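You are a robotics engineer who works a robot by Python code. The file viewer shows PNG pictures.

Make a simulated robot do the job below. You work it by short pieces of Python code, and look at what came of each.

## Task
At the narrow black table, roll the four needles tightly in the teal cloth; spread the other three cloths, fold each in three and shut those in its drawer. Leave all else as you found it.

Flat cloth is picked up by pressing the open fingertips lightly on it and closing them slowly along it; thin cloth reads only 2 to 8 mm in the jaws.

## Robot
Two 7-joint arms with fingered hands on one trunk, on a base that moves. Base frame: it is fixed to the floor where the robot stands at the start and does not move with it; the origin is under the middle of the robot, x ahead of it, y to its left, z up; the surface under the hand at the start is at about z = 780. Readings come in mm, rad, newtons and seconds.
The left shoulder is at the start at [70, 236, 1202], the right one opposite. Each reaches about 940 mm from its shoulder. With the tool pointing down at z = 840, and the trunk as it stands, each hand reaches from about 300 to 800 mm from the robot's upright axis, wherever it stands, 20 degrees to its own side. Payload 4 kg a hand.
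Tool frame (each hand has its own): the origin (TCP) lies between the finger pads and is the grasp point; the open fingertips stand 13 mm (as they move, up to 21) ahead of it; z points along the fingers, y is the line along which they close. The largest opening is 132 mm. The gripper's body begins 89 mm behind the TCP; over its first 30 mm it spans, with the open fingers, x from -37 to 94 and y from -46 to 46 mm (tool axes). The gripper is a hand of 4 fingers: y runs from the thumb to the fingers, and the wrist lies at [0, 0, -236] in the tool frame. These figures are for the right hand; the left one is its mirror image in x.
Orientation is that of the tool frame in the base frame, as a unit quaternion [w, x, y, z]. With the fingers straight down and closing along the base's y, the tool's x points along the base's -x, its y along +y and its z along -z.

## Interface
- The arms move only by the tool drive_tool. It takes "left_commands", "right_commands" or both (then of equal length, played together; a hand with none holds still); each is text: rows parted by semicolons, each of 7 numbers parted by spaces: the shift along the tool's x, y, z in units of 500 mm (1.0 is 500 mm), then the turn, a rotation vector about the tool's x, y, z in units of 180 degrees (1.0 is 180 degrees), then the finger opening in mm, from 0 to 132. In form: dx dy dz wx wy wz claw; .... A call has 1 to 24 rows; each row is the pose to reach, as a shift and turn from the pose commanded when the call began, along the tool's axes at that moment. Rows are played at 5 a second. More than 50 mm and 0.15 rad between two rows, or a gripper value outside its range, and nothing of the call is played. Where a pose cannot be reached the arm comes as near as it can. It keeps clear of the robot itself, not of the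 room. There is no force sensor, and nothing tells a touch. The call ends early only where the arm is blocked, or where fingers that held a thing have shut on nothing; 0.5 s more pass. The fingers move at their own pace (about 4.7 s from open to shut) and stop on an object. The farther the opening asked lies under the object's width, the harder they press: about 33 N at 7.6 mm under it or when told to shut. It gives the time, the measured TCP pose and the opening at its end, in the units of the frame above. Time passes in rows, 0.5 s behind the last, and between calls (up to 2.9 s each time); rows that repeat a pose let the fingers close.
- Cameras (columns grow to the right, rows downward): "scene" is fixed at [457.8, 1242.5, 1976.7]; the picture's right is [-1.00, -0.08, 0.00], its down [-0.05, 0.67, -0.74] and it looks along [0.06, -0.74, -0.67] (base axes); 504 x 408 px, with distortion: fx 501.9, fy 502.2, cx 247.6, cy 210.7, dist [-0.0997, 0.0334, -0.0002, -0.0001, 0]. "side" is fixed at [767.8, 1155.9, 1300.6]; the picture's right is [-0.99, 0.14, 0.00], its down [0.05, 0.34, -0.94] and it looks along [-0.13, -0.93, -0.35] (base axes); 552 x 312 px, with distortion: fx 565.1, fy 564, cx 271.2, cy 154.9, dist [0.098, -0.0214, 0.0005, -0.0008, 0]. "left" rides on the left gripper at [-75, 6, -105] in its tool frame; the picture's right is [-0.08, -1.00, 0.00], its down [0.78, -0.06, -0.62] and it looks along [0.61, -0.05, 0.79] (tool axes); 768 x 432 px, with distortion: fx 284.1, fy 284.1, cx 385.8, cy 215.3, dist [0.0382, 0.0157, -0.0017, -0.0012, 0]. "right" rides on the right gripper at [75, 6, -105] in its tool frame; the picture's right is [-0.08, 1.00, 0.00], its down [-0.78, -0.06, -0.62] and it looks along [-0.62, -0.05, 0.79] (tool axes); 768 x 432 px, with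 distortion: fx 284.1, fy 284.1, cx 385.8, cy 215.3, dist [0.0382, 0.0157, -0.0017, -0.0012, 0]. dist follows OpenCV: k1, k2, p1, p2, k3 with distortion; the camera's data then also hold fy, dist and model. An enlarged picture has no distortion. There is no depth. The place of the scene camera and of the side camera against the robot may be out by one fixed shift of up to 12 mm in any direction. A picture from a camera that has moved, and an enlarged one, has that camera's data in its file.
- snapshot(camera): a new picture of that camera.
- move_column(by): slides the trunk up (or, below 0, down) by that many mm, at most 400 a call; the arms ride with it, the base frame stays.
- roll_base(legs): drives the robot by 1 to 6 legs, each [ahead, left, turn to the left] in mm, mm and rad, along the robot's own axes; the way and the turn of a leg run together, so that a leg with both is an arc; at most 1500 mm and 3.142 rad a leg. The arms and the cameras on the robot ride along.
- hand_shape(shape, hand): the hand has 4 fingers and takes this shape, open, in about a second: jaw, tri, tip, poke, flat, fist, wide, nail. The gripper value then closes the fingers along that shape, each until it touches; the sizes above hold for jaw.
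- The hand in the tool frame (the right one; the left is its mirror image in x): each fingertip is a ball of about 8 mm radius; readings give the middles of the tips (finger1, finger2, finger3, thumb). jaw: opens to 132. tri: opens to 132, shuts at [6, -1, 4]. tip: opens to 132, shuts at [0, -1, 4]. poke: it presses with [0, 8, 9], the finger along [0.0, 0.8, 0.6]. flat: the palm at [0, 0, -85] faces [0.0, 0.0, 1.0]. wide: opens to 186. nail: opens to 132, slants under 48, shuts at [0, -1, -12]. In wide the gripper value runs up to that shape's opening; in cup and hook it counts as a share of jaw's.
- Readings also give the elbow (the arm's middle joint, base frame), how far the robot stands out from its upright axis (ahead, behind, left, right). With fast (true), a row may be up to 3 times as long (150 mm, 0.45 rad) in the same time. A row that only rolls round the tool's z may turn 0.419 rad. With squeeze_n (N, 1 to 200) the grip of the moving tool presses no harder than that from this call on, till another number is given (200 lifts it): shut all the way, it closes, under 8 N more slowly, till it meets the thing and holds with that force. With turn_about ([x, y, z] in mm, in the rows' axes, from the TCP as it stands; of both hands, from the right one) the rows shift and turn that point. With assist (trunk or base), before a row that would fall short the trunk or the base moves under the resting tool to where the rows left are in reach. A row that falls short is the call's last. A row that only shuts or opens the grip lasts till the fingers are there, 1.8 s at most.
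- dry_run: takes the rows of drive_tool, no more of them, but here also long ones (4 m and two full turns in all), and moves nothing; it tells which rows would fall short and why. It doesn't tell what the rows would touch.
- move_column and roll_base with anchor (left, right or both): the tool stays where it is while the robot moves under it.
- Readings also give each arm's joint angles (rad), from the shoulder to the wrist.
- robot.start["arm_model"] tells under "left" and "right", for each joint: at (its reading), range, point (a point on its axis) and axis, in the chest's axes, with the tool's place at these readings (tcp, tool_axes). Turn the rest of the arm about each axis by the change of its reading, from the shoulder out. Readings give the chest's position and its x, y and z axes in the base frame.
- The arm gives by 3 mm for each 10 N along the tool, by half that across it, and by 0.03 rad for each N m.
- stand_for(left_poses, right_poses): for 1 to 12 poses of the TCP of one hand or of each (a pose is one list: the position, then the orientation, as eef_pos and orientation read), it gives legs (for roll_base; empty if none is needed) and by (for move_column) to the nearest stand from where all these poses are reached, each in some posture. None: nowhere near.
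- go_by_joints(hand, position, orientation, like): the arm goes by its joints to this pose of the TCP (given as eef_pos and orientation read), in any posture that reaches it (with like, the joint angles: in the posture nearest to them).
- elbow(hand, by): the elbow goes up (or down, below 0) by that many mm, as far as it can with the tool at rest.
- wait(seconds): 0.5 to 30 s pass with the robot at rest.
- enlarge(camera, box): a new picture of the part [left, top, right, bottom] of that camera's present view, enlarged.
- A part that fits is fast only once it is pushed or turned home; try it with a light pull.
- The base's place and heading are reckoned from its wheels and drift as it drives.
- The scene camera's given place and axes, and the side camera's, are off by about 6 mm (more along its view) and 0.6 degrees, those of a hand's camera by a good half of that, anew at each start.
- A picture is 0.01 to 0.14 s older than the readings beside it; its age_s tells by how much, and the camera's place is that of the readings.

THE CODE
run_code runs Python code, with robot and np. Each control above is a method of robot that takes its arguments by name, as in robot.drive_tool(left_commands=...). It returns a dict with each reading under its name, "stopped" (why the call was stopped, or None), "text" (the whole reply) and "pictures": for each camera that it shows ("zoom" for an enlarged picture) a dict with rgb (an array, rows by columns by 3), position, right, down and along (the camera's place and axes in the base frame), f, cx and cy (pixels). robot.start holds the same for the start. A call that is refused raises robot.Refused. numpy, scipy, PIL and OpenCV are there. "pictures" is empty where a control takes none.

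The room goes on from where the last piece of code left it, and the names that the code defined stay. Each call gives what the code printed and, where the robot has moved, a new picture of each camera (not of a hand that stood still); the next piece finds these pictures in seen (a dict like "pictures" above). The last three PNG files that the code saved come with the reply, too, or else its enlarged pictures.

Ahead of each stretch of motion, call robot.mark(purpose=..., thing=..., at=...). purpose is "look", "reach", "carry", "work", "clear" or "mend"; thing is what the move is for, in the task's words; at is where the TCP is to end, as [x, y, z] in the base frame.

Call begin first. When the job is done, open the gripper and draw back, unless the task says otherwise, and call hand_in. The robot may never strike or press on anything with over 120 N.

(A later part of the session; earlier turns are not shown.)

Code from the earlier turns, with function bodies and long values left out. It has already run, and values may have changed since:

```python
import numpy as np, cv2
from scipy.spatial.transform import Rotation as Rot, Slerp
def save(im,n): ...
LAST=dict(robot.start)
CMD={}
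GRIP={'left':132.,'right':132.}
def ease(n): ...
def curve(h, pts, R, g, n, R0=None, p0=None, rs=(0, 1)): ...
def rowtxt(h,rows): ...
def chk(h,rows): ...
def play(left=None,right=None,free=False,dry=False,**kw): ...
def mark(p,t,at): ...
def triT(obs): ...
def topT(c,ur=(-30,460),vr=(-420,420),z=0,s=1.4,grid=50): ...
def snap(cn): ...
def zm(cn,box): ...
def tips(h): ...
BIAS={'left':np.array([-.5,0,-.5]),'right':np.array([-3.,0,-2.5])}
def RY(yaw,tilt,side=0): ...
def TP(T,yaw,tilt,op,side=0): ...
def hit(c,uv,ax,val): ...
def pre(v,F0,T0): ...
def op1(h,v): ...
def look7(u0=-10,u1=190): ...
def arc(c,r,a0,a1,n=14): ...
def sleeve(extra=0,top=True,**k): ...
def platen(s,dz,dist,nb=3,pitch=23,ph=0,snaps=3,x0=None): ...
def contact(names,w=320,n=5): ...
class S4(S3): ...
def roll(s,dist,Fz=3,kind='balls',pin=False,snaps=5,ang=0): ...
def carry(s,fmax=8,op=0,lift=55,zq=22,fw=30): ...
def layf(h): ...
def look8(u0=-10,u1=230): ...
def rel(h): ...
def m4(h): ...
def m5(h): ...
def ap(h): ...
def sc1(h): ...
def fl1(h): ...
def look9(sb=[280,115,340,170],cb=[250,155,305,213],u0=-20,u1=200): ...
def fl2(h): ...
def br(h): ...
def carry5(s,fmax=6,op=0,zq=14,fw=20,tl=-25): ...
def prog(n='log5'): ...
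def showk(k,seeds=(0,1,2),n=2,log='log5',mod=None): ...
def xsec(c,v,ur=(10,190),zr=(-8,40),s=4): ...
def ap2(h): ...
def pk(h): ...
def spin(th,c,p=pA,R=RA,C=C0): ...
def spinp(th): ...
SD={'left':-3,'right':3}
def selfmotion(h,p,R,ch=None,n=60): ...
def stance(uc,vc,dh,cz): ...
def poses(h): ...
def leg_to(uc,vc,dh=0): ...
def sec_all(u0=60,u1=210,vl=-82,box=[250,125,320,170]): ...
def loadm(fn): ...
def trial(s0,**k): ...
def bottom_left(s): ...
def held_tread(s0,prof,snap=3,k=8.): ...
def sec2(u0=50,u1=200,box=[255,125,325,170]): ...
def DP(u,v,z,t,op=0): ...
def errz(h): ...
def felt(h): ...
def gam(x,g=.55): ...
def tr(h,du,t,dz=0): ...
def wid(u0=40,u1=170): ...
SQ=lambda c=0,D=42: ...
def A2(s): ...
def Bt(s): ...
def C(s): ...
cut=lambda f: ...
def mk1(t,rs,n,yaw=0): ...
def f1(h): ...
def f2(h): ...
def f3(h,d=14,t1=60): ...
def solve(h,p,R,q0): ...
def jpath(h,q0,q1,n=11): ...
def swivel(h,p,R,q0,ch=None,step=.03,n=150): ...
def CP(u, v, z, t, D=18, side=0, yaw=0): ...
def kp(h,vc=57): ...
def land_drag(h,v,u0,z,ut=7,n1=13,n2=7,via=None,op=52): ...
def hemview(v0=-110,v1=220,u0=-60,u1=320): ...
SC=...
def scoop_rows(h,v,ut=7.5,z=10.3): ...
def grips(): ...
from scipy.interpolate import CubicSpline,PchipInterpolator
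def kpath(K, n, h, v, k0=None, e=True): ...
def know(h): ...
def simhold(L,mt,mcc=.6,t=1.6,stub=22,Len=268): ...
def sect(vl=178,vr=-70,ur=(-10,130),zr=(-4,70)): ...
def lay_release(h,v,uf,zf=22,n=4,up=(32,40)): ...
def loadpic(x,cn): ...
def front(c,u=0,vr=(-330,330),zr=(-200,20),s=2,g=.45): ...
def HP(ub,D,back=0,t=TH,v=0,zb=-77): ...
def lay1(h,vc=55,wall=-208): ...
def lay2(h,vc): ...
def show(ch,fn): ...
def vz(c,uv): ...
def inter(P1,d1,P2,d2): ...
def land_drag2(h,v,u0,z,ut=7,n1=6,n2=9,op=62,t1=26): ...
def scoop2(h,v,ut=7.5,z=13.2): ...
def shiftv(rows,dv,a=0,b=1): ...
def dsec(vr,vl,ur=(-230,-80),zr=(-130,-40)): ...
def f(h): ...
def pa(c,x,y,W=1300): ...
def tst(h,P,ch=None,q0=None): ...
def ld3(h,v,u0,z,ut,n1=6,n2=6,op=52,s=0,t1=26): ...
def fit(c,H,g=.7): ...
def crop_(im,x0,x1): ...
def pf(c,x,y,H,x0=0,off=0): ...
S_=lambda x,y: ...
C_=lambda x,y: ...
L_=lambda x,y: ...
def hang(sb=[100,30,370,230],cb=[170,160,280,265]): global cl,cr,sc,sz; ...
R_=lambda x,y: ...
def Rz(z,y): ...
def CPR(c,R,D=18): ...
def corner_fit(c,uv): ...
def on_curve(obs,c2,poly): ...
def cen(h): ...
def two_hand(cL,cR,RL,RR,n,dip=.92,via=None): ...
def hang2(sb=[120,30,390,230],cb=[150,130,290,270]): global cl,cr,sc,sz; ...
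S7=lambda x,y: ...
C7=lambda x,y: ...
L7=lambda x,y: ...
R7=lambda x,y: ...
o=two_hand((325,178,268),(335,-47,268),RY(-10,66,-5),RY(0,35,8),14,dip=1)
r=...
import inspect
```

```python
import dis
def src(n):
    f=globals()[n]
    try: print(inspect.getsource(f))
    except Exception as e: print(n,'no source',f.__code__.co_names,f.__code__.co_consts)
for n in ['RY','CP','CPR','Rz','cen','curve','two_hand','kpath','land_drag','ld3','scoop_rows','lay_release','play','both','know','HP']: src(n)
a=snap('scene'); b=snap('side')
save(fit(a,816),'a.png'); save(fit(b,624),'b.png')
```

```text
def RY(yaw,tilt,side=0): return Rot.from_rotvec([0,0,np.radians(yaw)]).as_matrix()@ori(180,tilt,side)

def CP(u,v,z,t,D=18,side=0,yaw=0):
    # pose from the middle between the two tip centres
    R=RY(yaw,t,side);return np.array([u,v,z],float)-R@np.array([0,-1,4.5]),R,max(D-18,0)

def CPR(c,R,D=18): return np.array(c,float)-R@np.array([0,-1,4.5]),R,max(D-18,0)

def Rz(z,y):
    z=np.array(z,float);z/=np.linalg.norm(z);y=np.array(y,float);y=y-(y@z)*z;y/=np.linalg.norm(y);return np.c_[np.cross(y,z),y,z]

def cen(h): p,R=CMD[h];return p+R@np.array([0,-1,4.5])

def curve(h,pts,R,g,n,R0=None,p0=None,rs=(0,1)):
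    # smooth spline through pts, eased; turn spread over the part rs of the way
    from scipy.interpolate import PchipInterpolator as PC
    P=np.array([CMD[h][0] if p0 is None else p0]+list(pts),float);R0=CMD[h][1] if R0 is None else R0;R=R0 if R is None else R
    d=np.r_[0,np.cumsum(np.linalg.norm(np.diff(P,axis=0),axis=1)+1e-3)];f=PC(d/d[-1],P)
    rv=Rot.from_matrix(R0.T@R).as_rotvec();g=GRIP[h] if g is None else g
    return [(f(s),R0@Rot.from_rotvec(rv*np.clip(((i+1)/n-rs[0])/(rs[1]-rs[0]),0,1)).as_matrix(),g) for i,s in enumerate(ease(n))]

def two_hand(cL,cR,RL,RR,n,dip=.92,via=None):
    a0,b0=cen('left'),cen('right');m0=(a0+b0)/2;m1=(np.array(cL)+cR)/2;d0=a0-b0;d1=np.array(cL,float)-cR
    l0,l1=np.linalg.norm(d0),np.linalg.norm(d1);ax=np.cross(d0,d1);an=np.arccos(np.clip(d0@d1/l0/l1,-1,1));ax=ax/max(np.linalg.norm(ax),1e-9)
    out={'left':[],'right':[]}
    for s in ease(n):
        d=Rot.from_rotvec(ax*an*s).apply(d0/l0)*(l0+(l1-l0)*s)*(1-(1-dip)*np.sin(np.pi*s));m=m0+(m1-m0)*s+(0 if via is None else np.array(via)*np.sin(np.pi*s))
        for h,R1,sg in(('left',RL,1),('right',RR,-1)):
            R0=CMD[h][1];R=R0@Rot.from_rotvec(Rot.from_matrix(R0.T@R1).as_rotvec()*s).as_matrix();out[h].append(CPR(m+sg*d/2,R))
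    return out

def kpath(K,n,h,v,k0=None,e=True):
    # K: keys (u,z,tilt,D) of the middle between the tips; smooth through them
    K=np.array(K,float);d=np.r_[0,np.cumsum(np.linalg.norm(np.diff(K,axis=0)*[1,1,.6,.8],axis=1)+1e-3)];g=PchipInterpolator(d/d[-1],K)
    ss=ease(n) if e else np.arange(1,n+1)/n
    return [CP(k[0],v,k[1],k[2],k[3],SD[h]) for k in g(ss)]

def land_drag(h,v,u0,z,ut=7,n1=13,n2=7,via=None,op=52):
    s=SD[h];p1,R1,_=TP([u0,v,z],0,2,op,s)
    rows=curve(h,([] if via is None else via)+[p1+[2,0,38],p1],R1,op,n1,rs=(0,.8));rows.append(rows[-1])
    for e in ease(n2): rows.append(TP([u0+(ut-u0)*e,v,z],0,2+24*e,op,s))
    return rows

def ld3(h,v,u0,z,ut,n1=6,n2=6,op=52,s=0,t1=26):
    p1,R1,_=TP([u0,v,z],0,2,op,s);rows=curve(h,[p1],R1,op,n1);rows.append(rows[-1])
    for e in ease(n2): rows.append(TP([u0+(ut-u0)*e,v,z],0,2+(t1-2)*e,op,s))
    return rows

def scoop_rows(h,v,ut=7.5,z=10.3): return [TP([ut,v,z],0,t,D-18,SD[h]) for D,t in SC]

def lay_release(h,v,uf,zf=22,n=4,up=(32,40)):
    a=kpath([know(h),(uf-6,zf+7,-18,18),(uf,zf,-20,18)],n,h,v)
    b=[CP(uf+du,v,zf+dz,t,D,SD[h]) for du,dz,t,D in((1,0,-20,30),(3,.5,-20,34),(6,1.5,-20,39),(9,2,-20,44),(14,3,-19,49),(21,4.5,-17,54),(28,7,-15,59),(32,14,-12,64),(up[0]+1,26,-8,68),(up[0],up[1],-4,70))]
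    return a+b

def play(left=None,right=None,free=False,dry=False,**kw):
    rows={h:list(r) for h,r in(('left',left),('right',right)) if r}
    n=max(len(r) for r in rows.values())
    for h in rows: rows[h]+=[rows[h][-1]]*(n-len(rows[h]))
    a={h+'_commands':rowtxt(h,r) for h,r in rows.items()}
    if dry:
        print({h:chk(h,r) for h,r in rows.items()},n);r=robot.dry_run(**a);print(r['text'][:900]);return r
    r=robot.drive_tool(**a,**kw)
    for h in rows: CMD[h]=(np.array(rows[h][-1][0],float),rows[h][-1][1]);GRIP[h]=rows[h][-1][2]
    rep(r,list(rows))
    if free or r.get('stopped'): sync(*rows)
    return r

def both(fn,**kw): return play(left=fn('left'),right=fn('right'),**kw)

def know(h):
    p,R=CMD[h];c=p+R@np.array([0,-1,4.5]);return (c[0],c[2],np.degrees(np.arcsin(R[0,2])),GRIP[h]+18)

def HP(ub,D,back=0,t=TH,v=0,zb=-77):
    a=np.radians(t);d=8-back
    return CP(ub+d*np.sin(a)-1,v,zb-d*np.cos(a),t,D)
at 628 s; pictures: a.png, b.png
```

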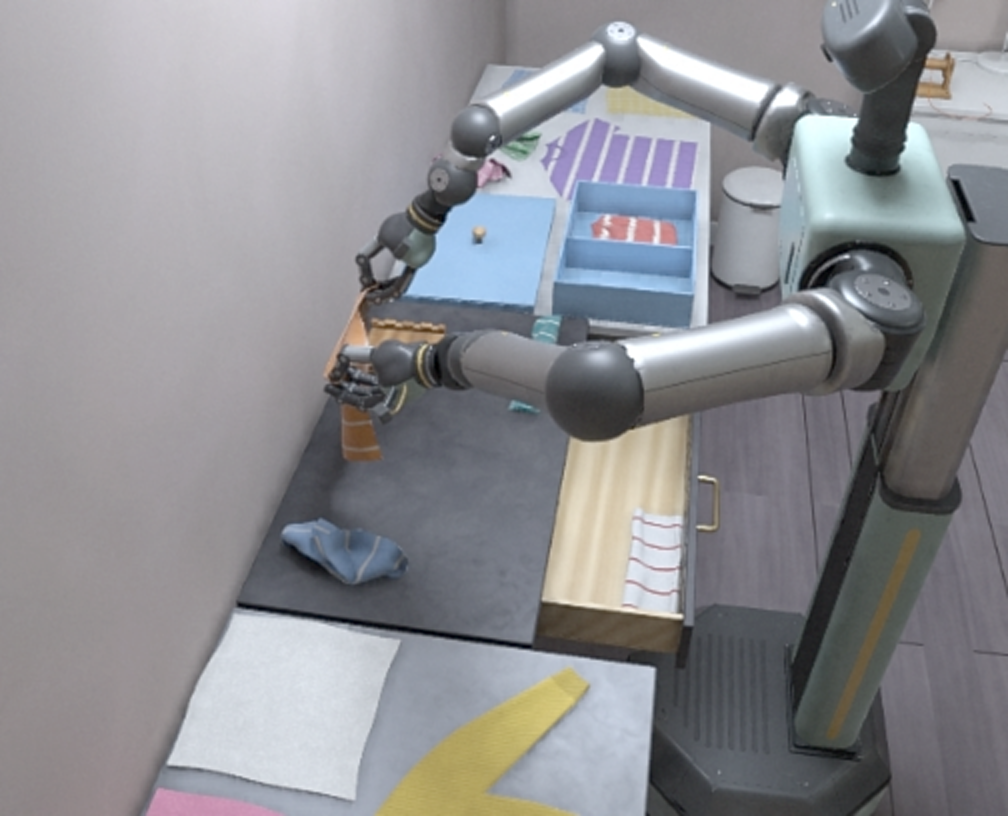

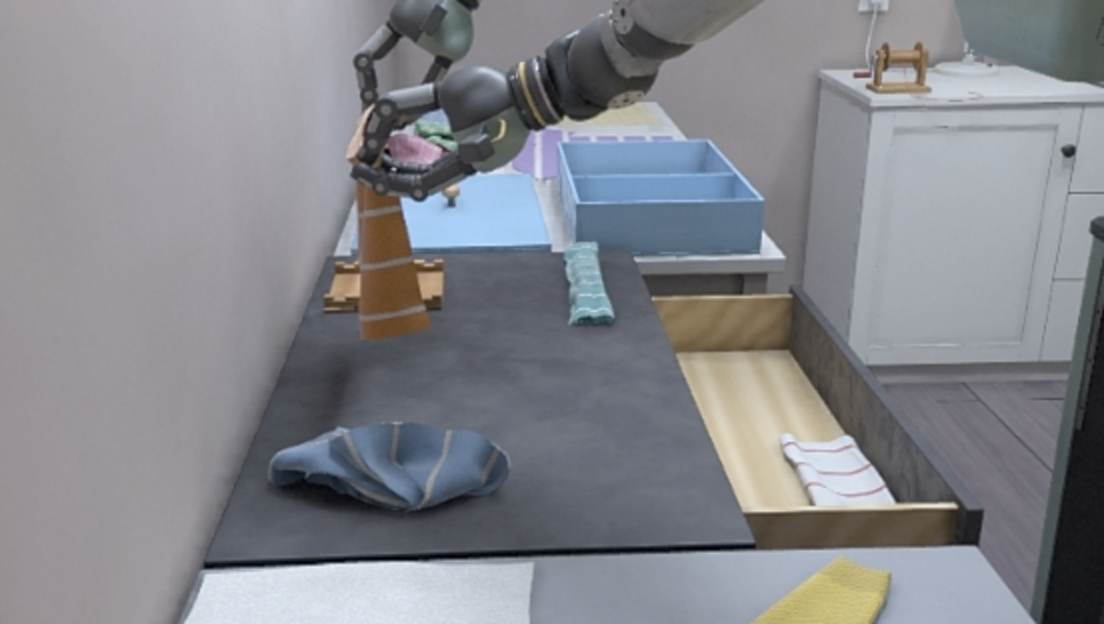

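```python
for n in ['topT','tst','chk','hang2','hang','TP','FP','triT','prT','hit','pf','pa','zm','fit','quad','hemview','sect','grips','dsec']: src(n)
print(SD,SC)
z=zm('scene',[110,200,300,330])
save(topT(z,ur=(100,460),vr=(100,420),z=0,s=2.5),'a.png')
for RL,RR in [(RY(-80,30,35),RY(0,15,8)),(RY(-70,35,25),RY(0,20,8))]:
    print(RL.round(2))
    d=two_hand([-25,183,255],[-25,-47,255],RL,RR,16,dip=1,via=[0,0,15])
    play(**d,dry=True)
```

```text
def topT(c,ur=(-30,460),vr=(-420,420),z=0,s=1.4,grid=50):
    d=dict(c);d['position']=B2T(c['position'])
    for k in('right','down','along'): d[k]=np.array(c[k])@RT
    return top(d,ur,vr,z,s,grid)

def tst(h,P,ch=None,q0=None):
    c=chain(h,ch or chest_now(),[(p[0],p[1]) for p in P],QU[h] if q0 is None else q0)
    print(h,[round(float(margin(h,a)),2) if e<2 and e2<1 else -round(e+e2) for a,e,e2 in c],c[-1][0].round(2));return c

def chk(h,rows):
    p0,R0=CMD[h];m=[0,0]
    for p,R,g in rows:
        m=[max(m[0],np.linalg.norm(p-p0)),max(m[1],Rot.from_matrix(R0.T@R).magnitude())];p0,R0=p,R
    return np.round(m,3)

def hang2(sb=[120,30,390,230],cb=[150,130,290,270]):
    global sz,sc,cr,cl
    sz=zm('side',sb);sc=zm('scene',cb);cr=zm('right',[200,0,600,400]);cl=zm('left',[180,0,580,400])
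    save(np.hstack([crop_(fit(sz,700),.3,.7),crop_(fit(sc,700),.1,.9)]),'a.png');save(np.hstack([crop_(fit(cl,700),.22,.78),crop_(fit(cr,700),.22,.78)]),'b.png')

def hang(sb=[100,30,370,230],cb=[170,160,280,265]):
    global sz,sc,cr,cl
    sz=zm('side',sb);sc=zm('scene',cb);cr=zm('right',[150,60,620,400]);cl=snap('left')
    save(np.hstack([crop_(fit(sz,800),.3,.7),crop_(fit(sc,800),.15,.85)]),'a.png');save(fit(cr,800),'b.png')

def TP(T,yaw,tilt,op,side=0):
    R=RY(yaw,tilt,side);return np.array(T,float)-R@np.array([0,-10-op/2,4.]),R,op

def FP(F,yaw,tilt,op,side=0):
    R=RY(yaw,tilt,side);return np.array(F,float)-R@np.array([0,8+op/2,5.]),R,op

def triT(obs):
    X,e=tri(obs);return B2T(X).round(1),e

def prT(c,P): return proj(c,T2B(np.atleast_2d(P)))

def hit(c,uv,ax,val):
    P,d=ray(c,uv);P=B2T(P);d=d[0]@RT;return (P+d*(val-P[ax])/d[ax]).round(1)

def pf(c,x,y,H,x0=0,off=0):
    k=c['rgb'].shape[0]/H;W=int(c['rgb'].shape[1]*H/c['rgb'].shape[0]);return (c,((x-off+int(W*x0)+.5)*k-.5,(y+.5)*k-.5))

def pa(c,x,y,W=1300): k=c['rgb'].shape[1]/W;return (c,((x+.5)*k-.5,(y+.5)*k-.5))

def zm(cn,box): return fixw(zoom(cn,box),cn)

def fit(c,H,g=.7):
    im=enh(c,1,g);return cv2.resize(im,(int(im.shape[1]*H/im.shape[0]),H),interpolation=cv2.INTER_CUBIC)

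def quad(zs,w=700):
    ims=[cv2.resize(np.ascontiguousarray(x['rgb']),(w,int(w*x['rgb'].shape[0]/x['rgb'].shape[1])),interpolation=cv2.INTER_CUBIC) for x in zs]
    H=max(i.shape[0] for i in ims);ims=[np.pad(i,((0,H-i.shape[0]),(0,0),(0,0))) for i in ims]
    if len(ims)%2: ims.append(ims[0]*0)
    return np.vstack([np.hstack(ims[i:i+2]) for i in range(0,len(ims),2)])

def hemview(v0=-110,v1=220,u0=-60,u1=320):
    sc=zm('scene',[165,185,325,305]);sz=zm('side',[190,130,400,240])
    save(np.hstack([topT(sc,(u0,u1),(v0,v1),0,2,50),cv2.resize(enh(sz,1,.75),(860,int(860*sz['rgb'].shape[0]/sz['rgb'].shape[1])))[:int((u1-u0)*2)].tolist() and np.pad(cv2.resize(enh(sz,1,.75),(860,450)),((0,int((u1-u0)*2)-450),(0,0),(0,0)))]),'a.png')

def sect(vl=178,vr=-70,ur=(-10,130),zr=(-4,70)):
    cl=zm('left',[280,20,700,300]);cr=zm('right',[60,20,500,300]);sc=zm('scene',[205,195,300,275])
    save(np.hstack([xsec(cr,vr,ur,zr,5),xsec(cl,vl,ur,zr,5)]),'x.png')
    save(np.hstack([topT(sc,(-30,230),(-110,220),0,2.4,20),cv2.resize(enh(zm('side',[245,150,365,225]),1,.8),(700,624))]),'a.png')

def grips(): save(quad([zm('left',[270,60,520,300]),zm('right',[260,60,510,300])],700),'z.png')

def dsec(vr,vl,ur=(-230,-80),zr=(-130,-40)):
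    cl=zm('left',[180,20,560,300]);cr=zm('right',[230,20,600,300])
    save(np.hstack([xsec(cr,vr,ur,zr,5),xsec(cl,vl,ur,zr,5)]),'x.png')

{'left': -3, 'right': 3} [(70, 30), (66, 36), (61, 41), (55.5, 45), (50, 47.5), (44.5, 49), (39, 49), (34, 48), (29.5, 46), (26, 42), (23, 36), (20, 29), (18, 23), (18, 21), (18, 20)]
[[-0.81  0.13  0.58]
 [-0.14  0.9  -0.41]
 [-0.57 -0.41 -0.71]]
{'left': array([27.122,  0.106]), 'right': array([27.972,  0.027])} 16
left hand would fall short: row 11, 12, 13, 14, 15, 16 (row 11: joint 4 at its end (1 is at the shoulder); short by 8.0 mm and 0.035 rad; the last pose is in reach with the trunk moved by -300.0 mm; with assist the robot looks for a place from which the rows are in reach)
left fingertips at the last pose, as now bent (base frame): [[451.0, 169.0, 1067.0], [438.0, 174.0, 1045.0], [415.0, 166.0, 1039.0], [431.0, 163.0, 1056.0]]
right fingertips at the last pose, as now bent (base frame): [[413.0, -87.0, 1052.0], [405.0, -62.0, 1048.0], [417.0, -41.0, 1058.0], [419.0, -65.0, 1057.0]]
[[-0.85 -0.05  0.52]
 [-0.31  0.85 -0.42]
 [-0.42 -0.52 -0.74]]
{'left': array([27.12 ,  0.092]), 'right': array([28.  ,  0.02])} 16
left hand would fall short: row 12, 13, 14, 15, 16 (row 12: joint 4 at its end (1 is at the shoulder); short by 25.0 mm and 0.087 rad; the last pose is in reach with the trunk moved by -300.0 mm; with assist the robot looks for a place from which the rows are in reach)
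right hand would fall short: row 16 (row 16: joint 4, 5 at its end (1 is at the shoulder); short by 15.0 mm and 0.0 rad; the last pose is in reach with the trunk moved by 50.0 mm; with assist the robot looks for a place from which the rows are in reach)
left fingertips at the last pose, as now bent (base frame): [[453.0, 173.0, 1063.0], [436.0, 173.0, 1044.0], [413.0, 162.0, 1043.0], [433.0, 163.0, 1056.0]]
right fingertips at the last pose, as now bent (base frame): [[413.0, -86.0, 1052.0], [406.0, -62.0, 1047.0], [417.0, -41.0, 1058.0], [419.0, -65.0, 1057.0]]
at 628 s; pictures: scene, side, a.png
```

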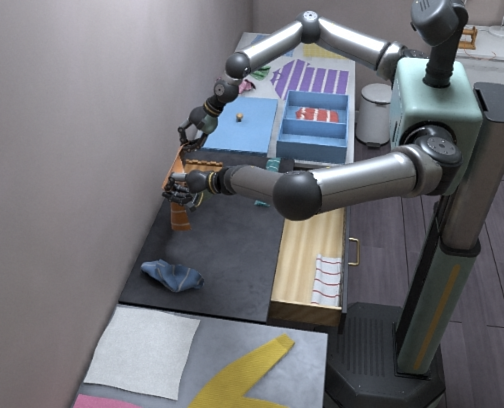

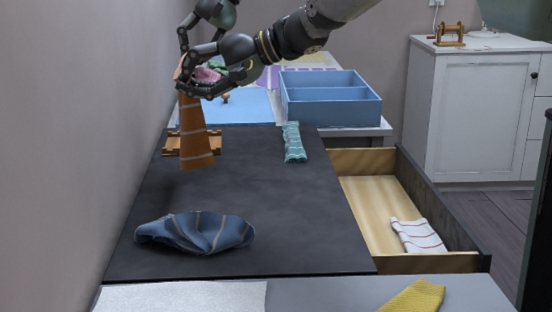

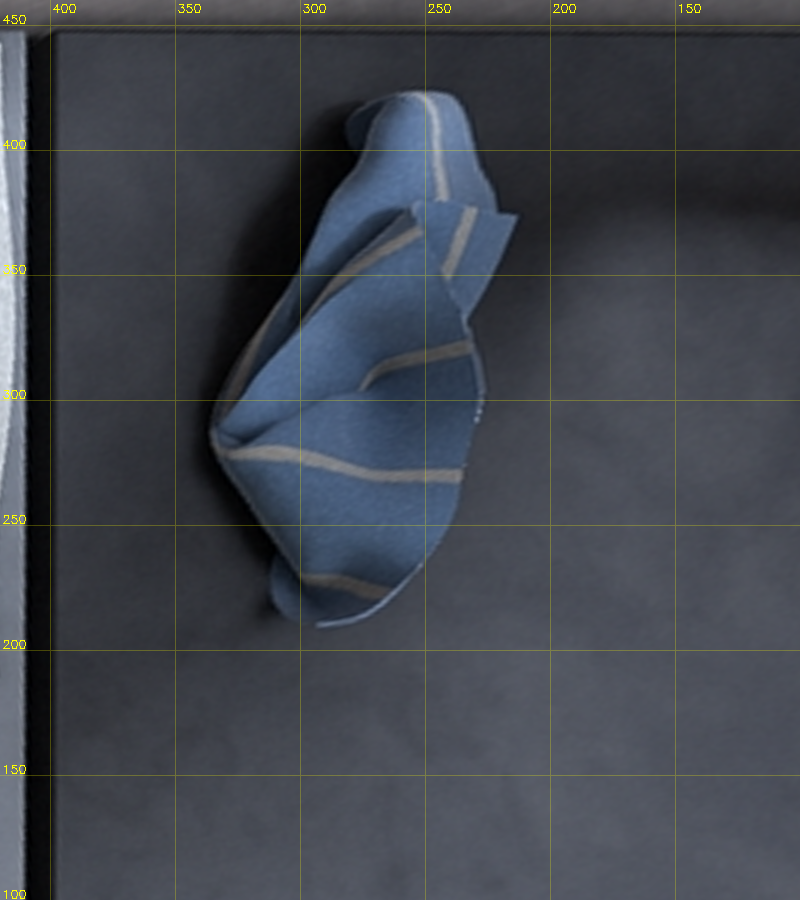

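```python
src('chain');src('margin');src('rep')
qL=np.array(LAST['left_joint_angles']) if 'left_joint_angles' in LAST else None
print([k for k in LAST.keys()])
for RL,RR,u in [(RY(-90,35,0),RY(0,0,8),-15),(RY(-85,40,10),RY(0,5,8),0),(RY(-80,30,10),RY(0,5,8),10)]:
    print(RL.round(2))
    d=two_hand([u,183,250],[u,-47,250],RL,RR,16,dip=1,via=[0,0,15])
    play(**d,dry=True)
```

```text
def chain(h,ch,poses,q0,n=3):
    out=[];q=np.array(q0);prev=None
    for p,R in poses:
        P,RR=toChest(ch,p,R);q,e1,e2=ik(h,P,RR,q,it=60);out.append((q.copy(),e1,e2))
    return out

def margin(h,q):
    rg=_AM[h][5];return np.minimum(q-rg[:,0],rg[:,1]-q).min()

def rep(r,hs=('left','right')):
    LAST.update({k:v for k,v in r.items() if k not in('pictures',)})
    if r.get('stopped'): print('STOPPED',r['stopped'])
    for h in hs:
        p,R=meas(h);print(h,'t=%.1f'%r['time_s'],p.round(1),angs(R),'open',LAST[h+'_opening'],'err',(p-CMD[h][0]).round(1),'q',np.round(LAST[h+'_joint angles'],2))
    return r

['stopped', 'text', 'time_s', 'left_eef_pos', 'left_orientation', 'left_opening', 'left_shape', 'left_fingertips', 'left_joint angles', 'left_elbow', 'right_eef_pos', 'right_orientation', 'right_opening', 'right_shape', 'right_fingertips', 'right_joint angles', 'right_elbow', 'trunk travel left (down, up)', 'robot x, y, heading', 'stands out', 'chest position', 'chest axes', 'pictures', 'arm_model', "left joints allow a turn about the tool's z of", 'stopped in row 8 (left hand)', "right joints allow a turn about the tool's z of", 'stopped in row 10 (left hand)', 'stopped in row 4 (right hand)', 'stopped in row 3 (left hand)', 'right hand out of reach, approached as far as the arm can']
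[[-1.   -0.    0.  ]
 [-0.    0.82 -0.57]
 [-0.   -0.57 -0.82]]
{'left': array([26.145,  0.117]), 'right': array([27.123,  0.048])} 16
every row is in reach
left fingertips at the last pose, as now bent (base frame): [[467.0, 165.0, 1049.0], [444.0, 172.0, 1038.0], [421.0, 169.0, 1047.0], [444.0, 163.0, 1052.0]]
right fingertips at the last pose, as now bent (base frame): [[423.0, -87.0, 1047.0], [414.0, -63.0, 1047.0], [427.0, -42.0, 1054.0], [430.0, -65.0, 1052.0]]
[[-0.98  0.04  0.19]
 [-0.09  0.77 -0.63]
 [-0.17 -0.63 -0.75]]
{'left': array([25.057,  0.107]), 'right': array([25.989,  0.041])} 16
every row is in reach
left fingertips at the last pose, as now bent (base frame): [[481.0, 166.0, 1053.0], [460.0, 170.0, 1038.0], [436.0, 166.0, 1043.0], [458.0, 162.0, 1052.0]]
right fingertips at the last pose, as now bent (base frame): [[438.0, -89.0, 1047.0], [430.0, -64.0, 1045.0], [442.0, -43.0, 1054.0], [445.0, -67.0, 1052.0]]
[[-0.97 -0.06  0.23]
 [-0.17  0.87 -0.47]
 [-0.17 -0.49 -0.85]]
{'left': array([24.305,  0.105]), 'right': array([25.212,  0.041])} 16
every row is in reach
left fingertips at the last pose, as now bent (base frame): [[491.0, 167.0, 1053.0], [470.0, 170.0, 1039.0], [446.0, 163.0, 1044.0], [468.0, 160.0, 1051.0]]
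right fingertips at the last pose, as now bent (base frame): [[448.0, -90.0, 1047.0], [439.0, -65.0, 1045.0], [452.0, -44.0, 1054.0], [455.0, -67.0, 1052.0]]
at 628 s; pictures: scene, side
```

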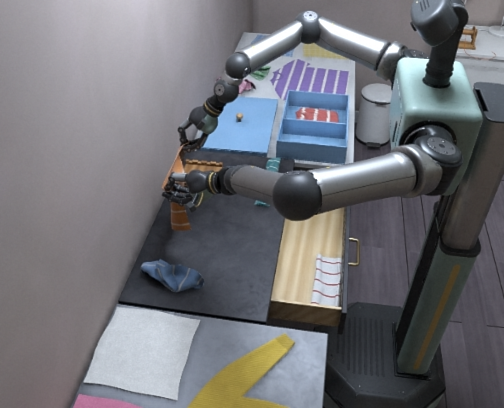

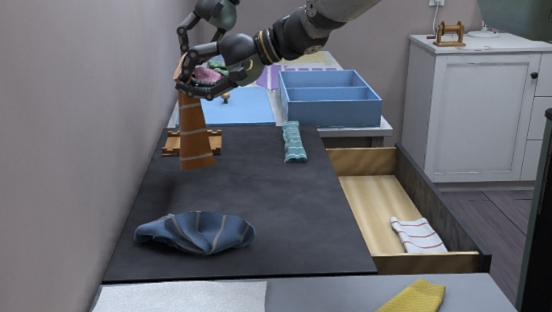

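```python
RL,RR=RY(-90,35,0),RY(0,0,8)
d=two_hand([-15,184,255],[-15,-47,255],RL,RR,17,dip=1,via=[0,0,15])
mark('carry','orange cloth',[-15,184,255])
r=play(**d,squeeze_n=12)
sz=zm('side',[230,20,480,250]);sc=zm('scene',[220,120,380,290]);cr=snap('right');cl=snap('left')
save(np.hstack([crop_(fit(sz,700),.15,.85),crop_(fit(sc,700),.1,.9)]),'a.png');save(np.vstack([fit(cl,500),fit(cr,500)]),'b.png')
```

```text
left t=631.9 [-16.3 187.4 259. ] {'tilt': -0.2, 'side': -35.2, 'yaw': 90.0} open 0.0 err [-1.3 -0.   0.9] q [ 2.07  1.12 -2.16  2.32 -0.75  0.3  -1.9 ]
right t=631.9 [-16.9 -48.3 260.3] {'tilt': -0.0, 'side': 8.0, 'yaw': 180.0} open 0.0 err [-0.9 -0.7  0.8] q [ 1.94  0.66 -1.8   2.26 -1.24  0.22  0.05]
at 632 s; pictures: scene, right, left, side, a.png, b.png
```

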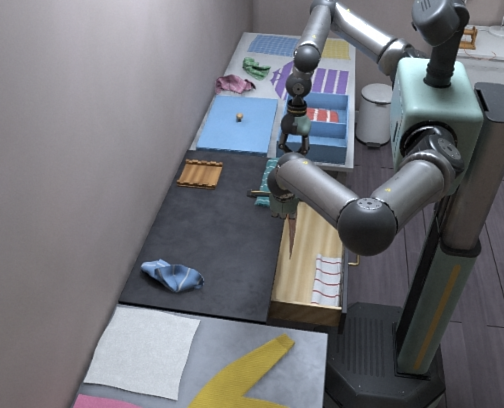

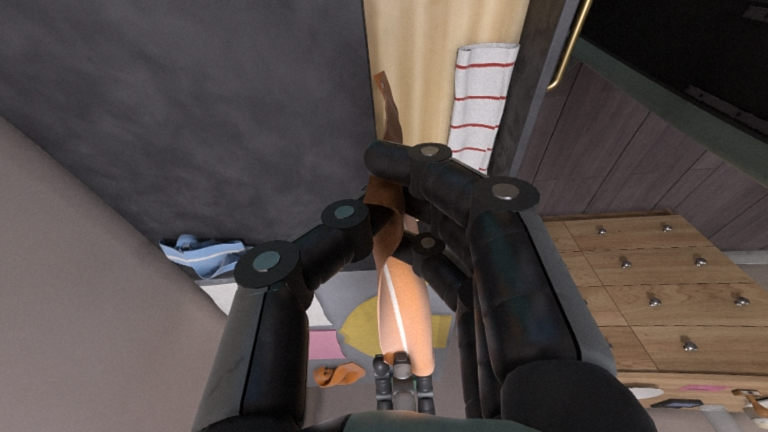

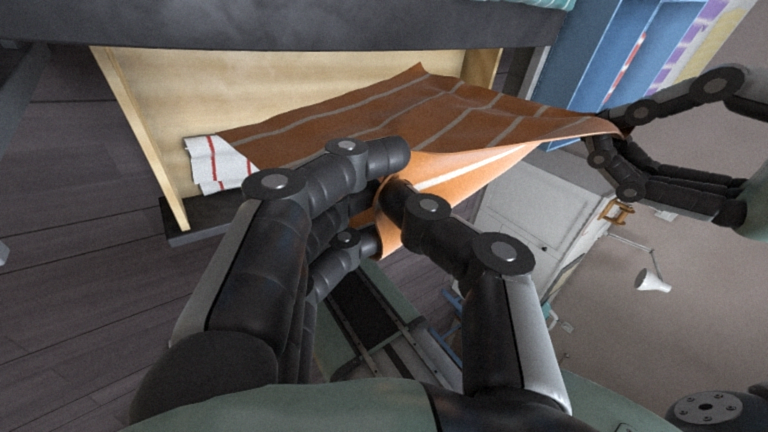

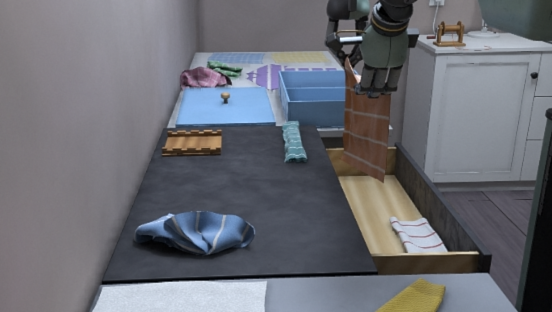

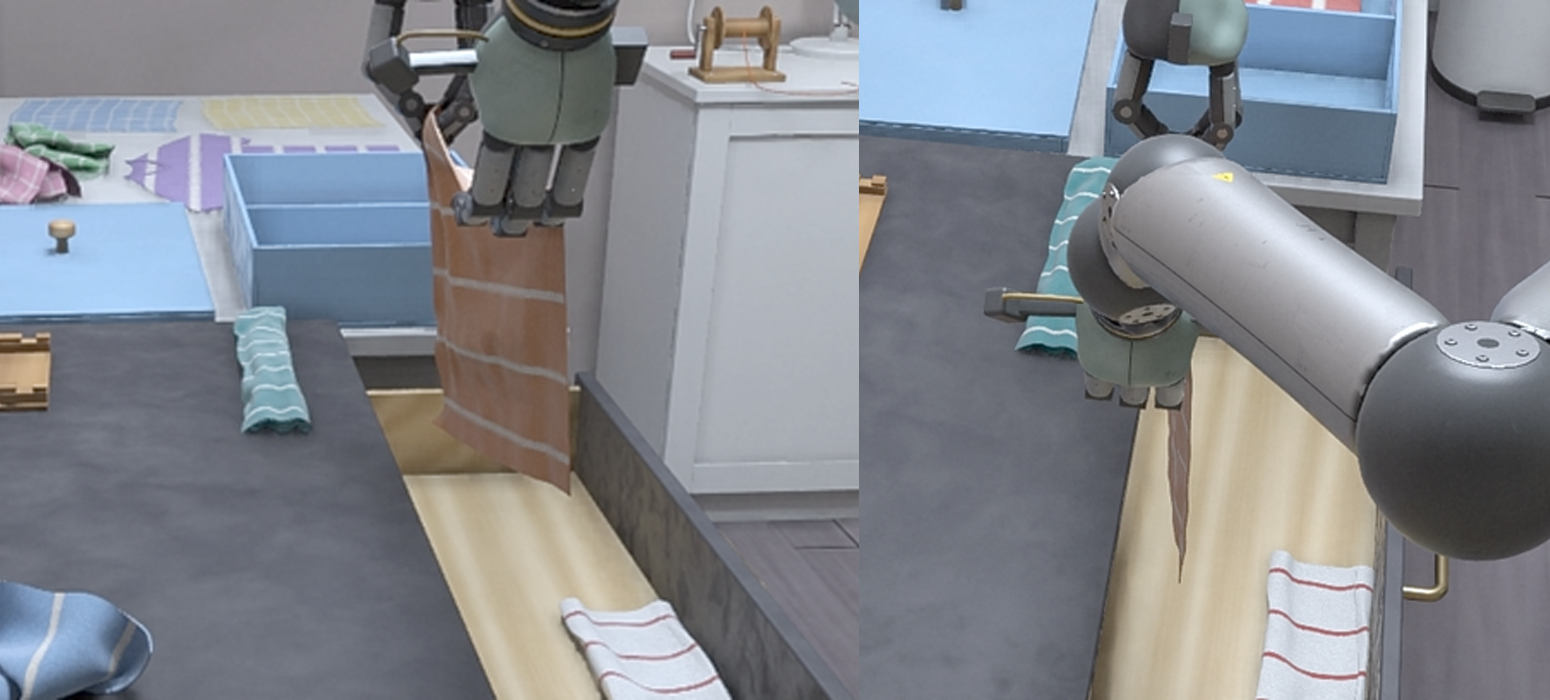

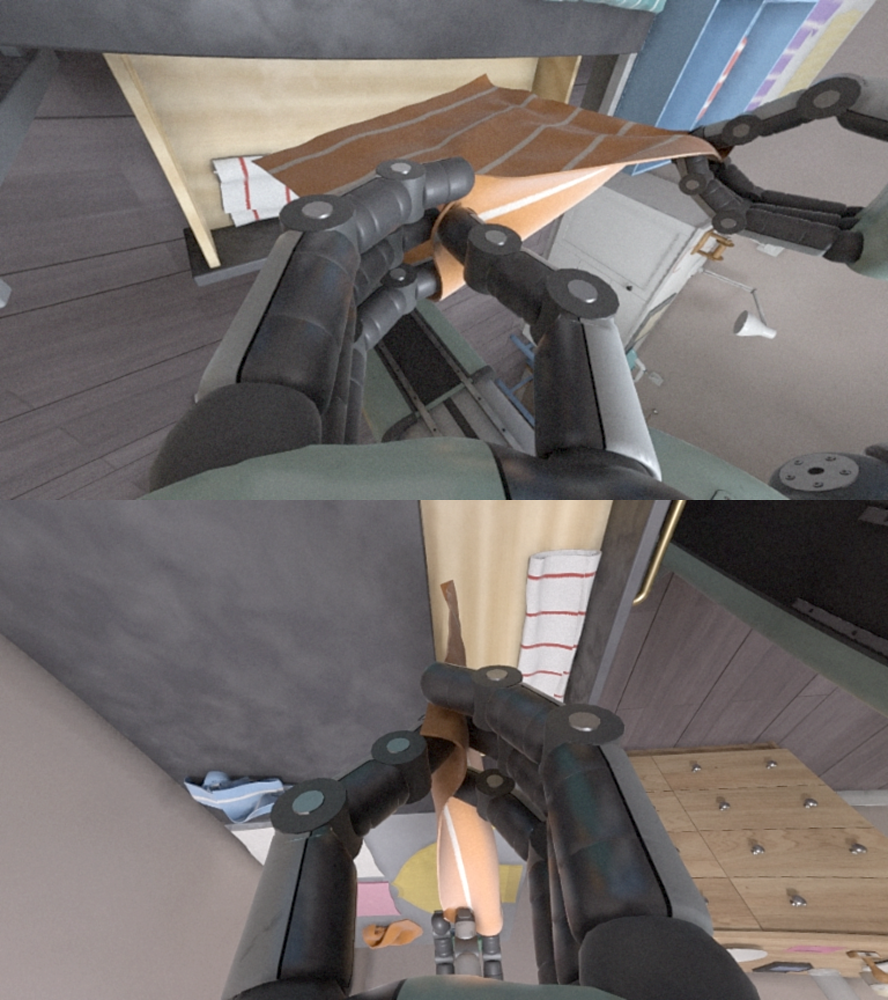

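```python
W1=crop_(fit(sz,700),.15,.85).shape[1]
print(W1)
print('K2',triT([pf(sz,570,493,700,.15),pf(sc,1181,583,700,.1,W1),pf(cl,254,162,500)]))
print('K4',triT([pf(sz,436,427,700,.15),pf(cl,486,75,500),pf(cr,447,81,500)]))
sz2=zm('side',[320,40,420,200]);cl2=zm('left',[180,30,660,300]);cr2=zm('right',[300,40,500,400])
save(fit(cl2,800),'b.png');save(np.hstack([crop_(fit(sz2,800),.3,.7),crop_(fit(cr2,800),.35,.65)]),'a.png')
```

```text
859
K2 (array([-56.8, 226.9,  79.8]), [5.3, 1.4, 5.8])
K4 (array([-19.2, -26.7,  32.1]), [8.3, 7.0, 1.9])
at 634 s; pictures: b.png, a.png
```

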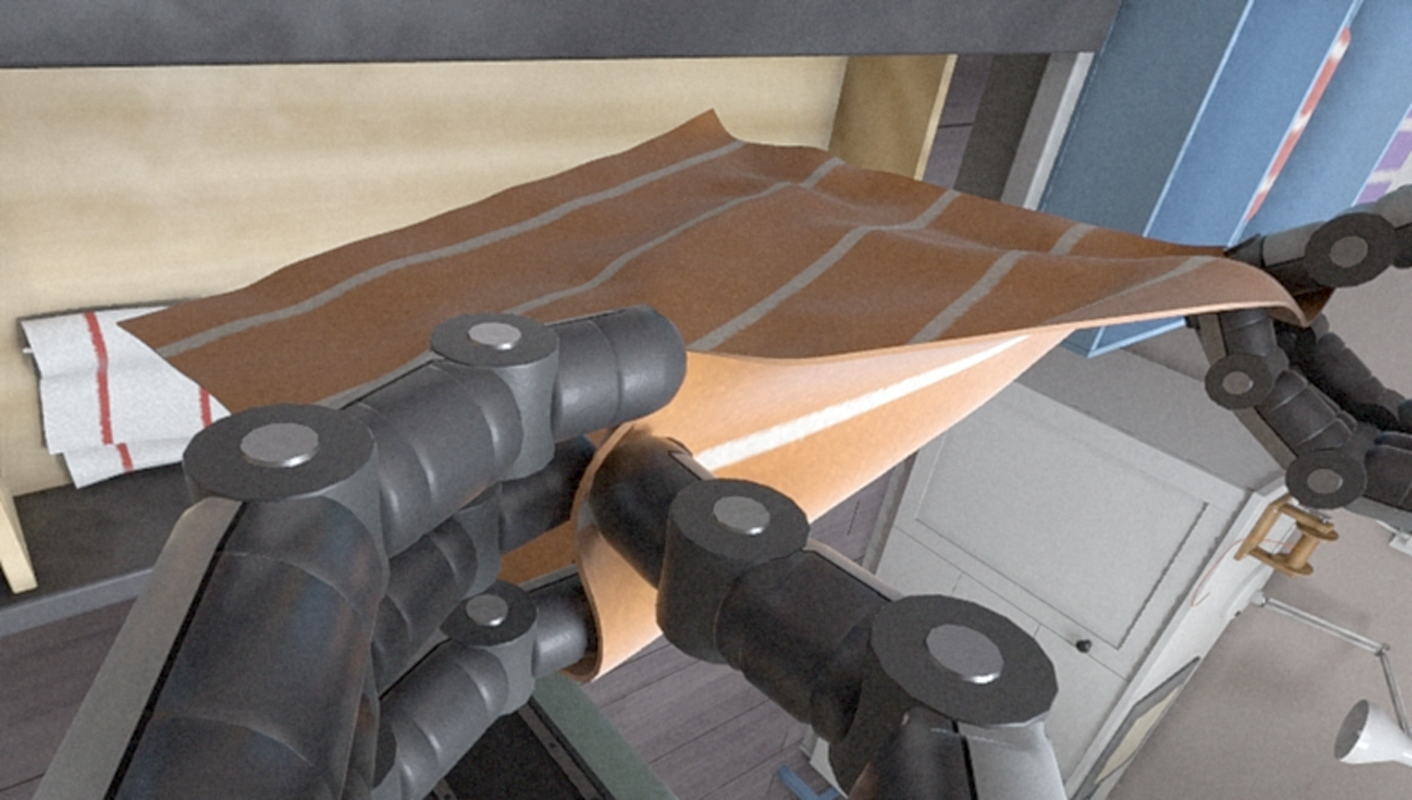

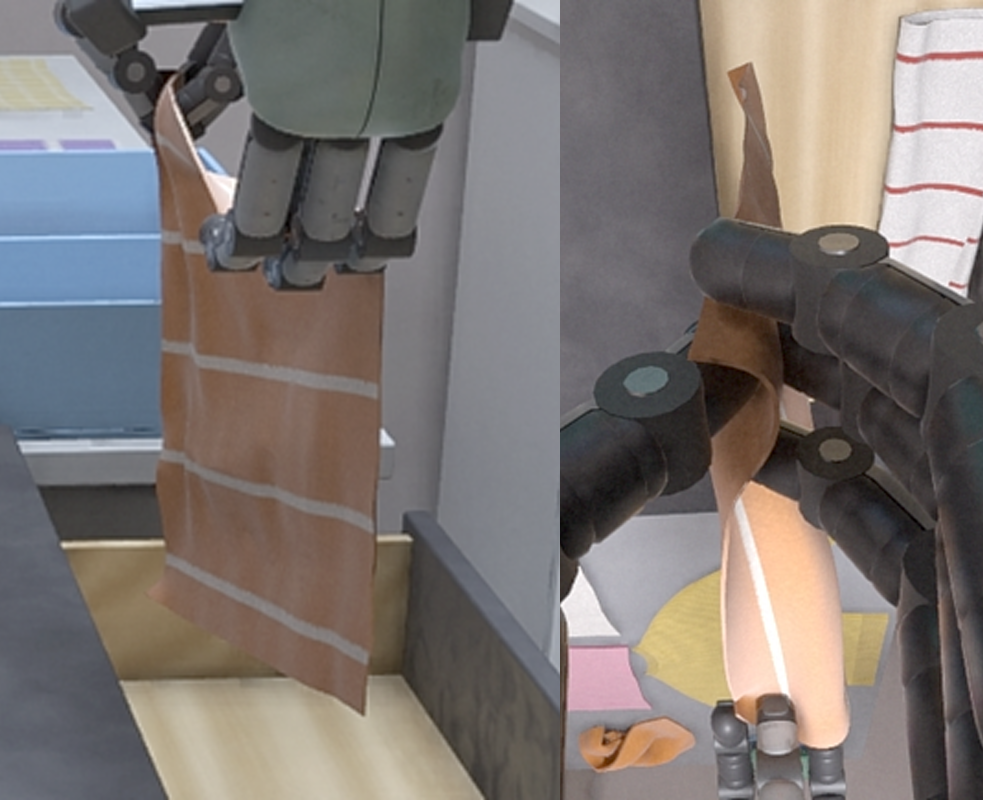

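```python
def layrows(h,keys,v0,v1,R1,n):
    c0=cen(h);K=np.array([[c0[0],c0[2]]]+keys,float);d=np.r_[0,np.cumsum(np.linalg.norm(np.diff(K,axis=0),axis=1))];f=PchipInterpolator(d/d[-1],K)
    R0=CMD[h][1];rv=Rot.from_matrix(R0.T@R1).as_rotvec()
    return [CPR([f(s)[0],v0+(v1-v0)*s,f(s)[1]],R0@Rot.from_rotvec(rv*s).as_matrix()) for s in ease(n)]
keys=[(-8,205),(35,152),(110,88),(185,42),(236,27)]
L=layrows('left',keys,184,182,RY(-90,24,0),20);R_=layrows('right',keys,-47,-48,RY(0,-20,4),20)
print(chk('left',L),chk('right',R_))
tst('left',L[::3]+L[-1:],q0=LAST['left_joint angles']);tst('right',R_[::3]+R_[-1:],q0=LAST['right_joint angles']);
```

```text
[22.494  0.012] [22.59   0.022]
left [0.21, 0.27, 0.45, 0.51, 0.56, 0.61, 0.59, 0.57] [ 1.41  0.37 -2.    0.95 -0.81  0.47 -2.41]
right [0.25, 0.31, 0.31, 0.31, 0.27, 0.18, -175, -188] [ 1.36 -0.11 -2.55  0.24 -0.02  1.46  0.1 ]
at 634 s; pictures: none, as the robot has not moved
```

```python
R_=layrows('right',keys,-47,-48,RY(0,-5,6),20)
tst('right',R_[::3]+R_[-1:],q0=LAST['right_joint angles'])
r=robot.dry_run(left_commands=rowtxt('left',L),right_commands=rowtxt('right',R_));print(r['text'][:200])
if 'every row' in r['text']:
    mark('work','spread the orange cloth',[236,182,27])
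    play(left=L,right=R_,squeeze_n=12)
    hemview(-130,260,-60,320);save(np.vstack([fit(snap('left'),500),fit(snap('right'),500)]),'b.png')
```

```text
right [0.24, 0.3, 0.32, 0.32, 0.32, 0.3, 0.28, 0.31] [ 1.4  -0.   -2.08  0.52 -1.15  0.47 -0.94]
every row is in reach
left fingertips at the last pose, as now bent (base frame): [[717.0, 142.0, 826.0], [695.0, 151.0, 817.0], [671.0, 146.0, 825.0], [694.0, 139.0, 828.0]]
right fingertips at the l
left t=638.5 [236.3 183.8  30.5] {'tilt': -0.3, 'side': -24.2, 'yaw': 90.0} open 0.0 err [ 0.3 -0.9 -0.2] q [ 1.49  0.35 -2.22  1.   -0.6   0.56 -2.23]
right t=638.5 [237.1 -48.9  32.1] {'tilt': -5.1, 'side': 6.2, 'yaw': -179.7} open 0.0 err [ 1.7 -0.5  0.6] q [ 1.46  0.01 -2.24  0.63 -1.02  0.58 -0.78]
at 639 s; pictures: scene, right, left, side, a.png, b.png
```

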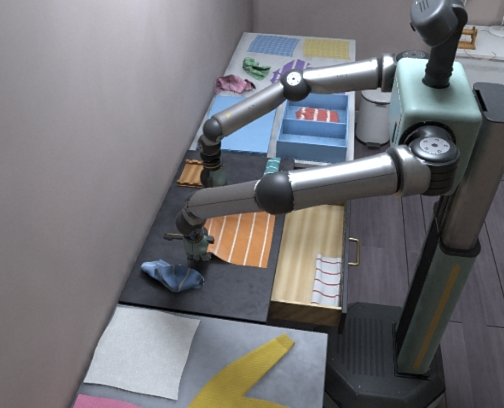

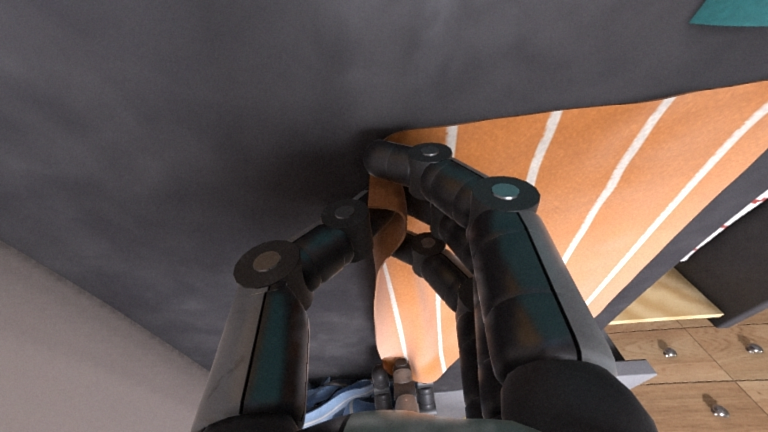

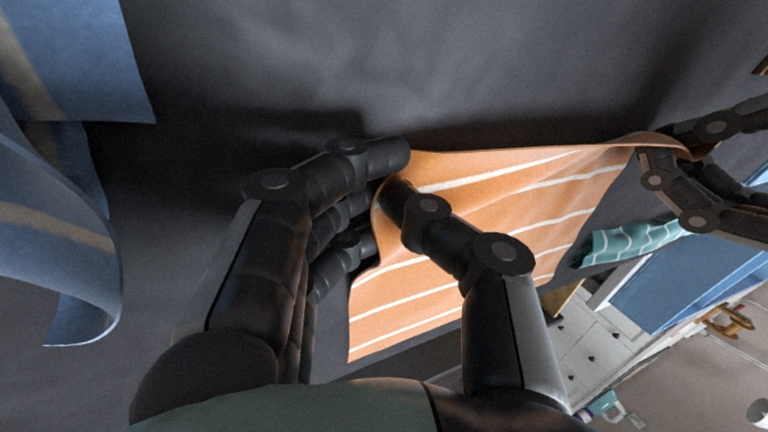

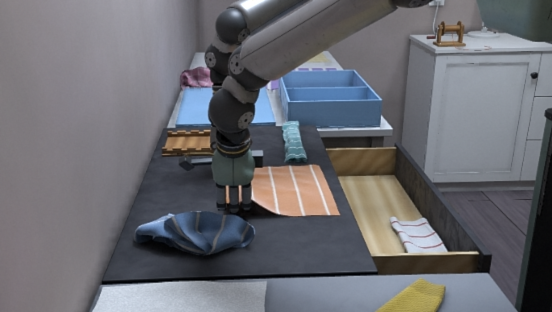

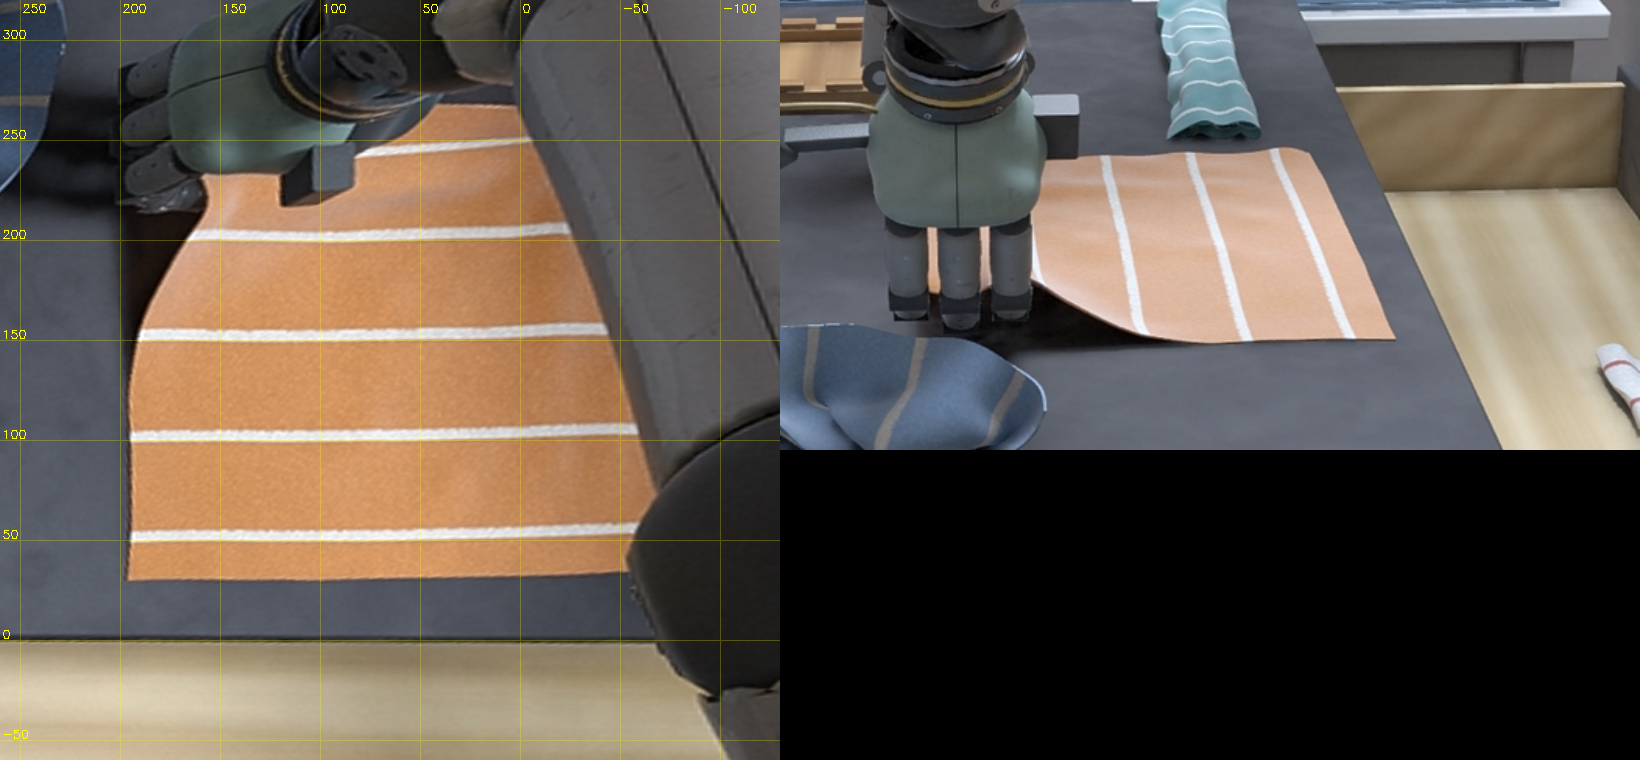

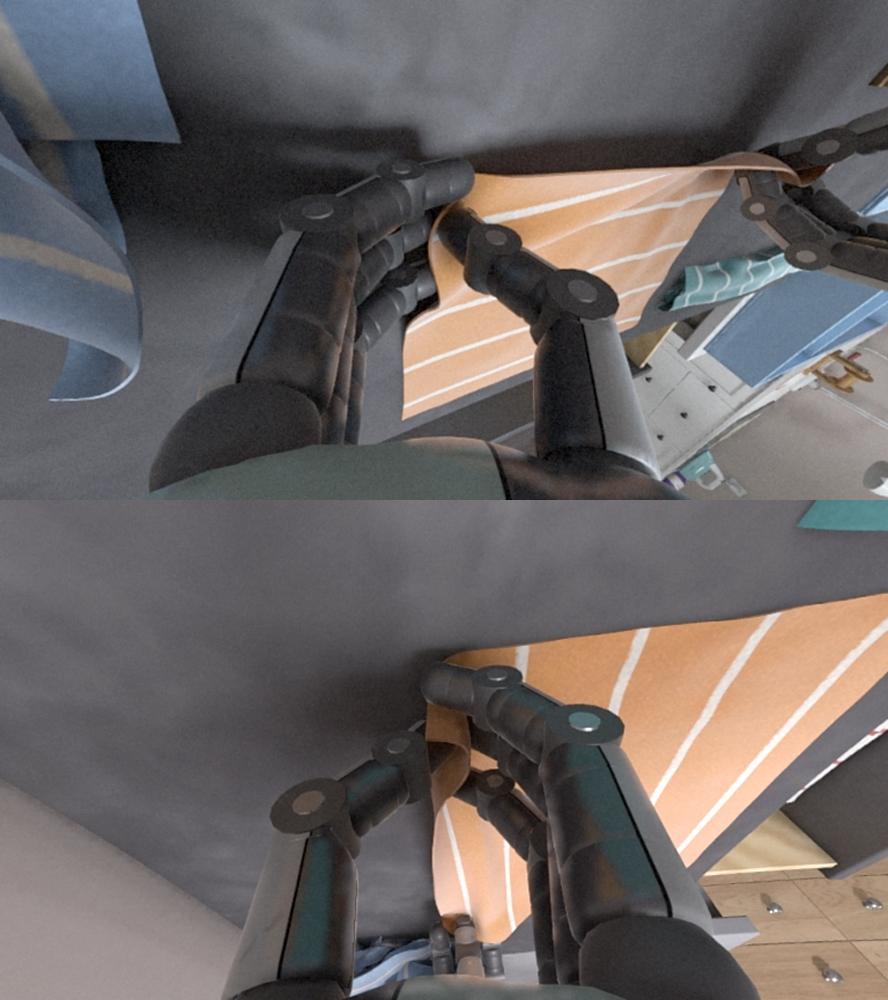

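```python
cL0,cR0=cen('left'),cen('right')
stL=[(0,0,0,24,30),(2,2,0,24,34),(6,5,0,23,39),(11,9,0,22,44),(17,13,1,21,48),(24,16,3,20,52),(31,18,8,19,56),(36,18,20,18,60),(36,16,40,16,64)]
L=[CPR(cL0+[a,b,c],RY(-90,t,0),D) for a,b,c,t,D in stL]
stR=[(1,0,0,-5,30),(3,0,0,-5,34),(7,0,0,-4,39),(12,-1,0,-3,44),(19,-2,0,-1,48),(27,-3,2,1,52),(35,-3,7,4,56),(40,-3,19,6,60),(40,-2,40,8,64)]
R_=[CPR(cR0+[a,b,c],RY(0,t,6),D) for a,b,c,t,D in stR]
VO={'left':158,'right':-28}
for h,rows in(('left',L),('right',R_)):
    p1,R1,_=TP([66,VO[h],62],0,2,52,SD[h])
    rows+=curve(h,[rows[-1][0]+[-30,-5 if h=='left' else 3,35],p1+[40,0,25],p1],R1,52,14,p0=rows[-1][0],R0=rows[-1][1])
    print(chk(h,rows));tst(h,rows[::2],q0=LAST[h+'_joint angles'])
r=robot.dry_run(left_commands=rowtxt('left',L),right_commands=rowtxt('right',R_));print(r['text'][:300])
```

```text
[26.253  0.113]
left [0.55, 0.54, 0.5, 0.46, 0.45, 0.44, 0.38, 0.34, 0.33, 0.32, 0.3, 0.29] [ 1.49  0.51 -1.92  1.92 -1.17 -0.22 -0.19]
[26.114  0.052]
right [0.31, 0.32, 0.31, 0.32, 0.31, 0.3, 0.3, 0.3, 0.3, 0.3, 0.3, 0.31] [ 1.5   0.46 -1.93  1.9  -1.16 -0.21 -0.16]
every row is in reach
left fingertips at the last pose, as now bent (base frame): [[490.0, 160.0, 858.0], [478.0, 137.0, 853.0], [485.0, 114.0, 861.0], [493.0, 136.0, 860.0]]
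right fingertips at the last pose, as now bent (base frame): [[471.0, -72.0, 860.0], [462.0, -48.0, 857.0], [475.0, -27.0, 86
at 639 s; pictures: scene, side
```

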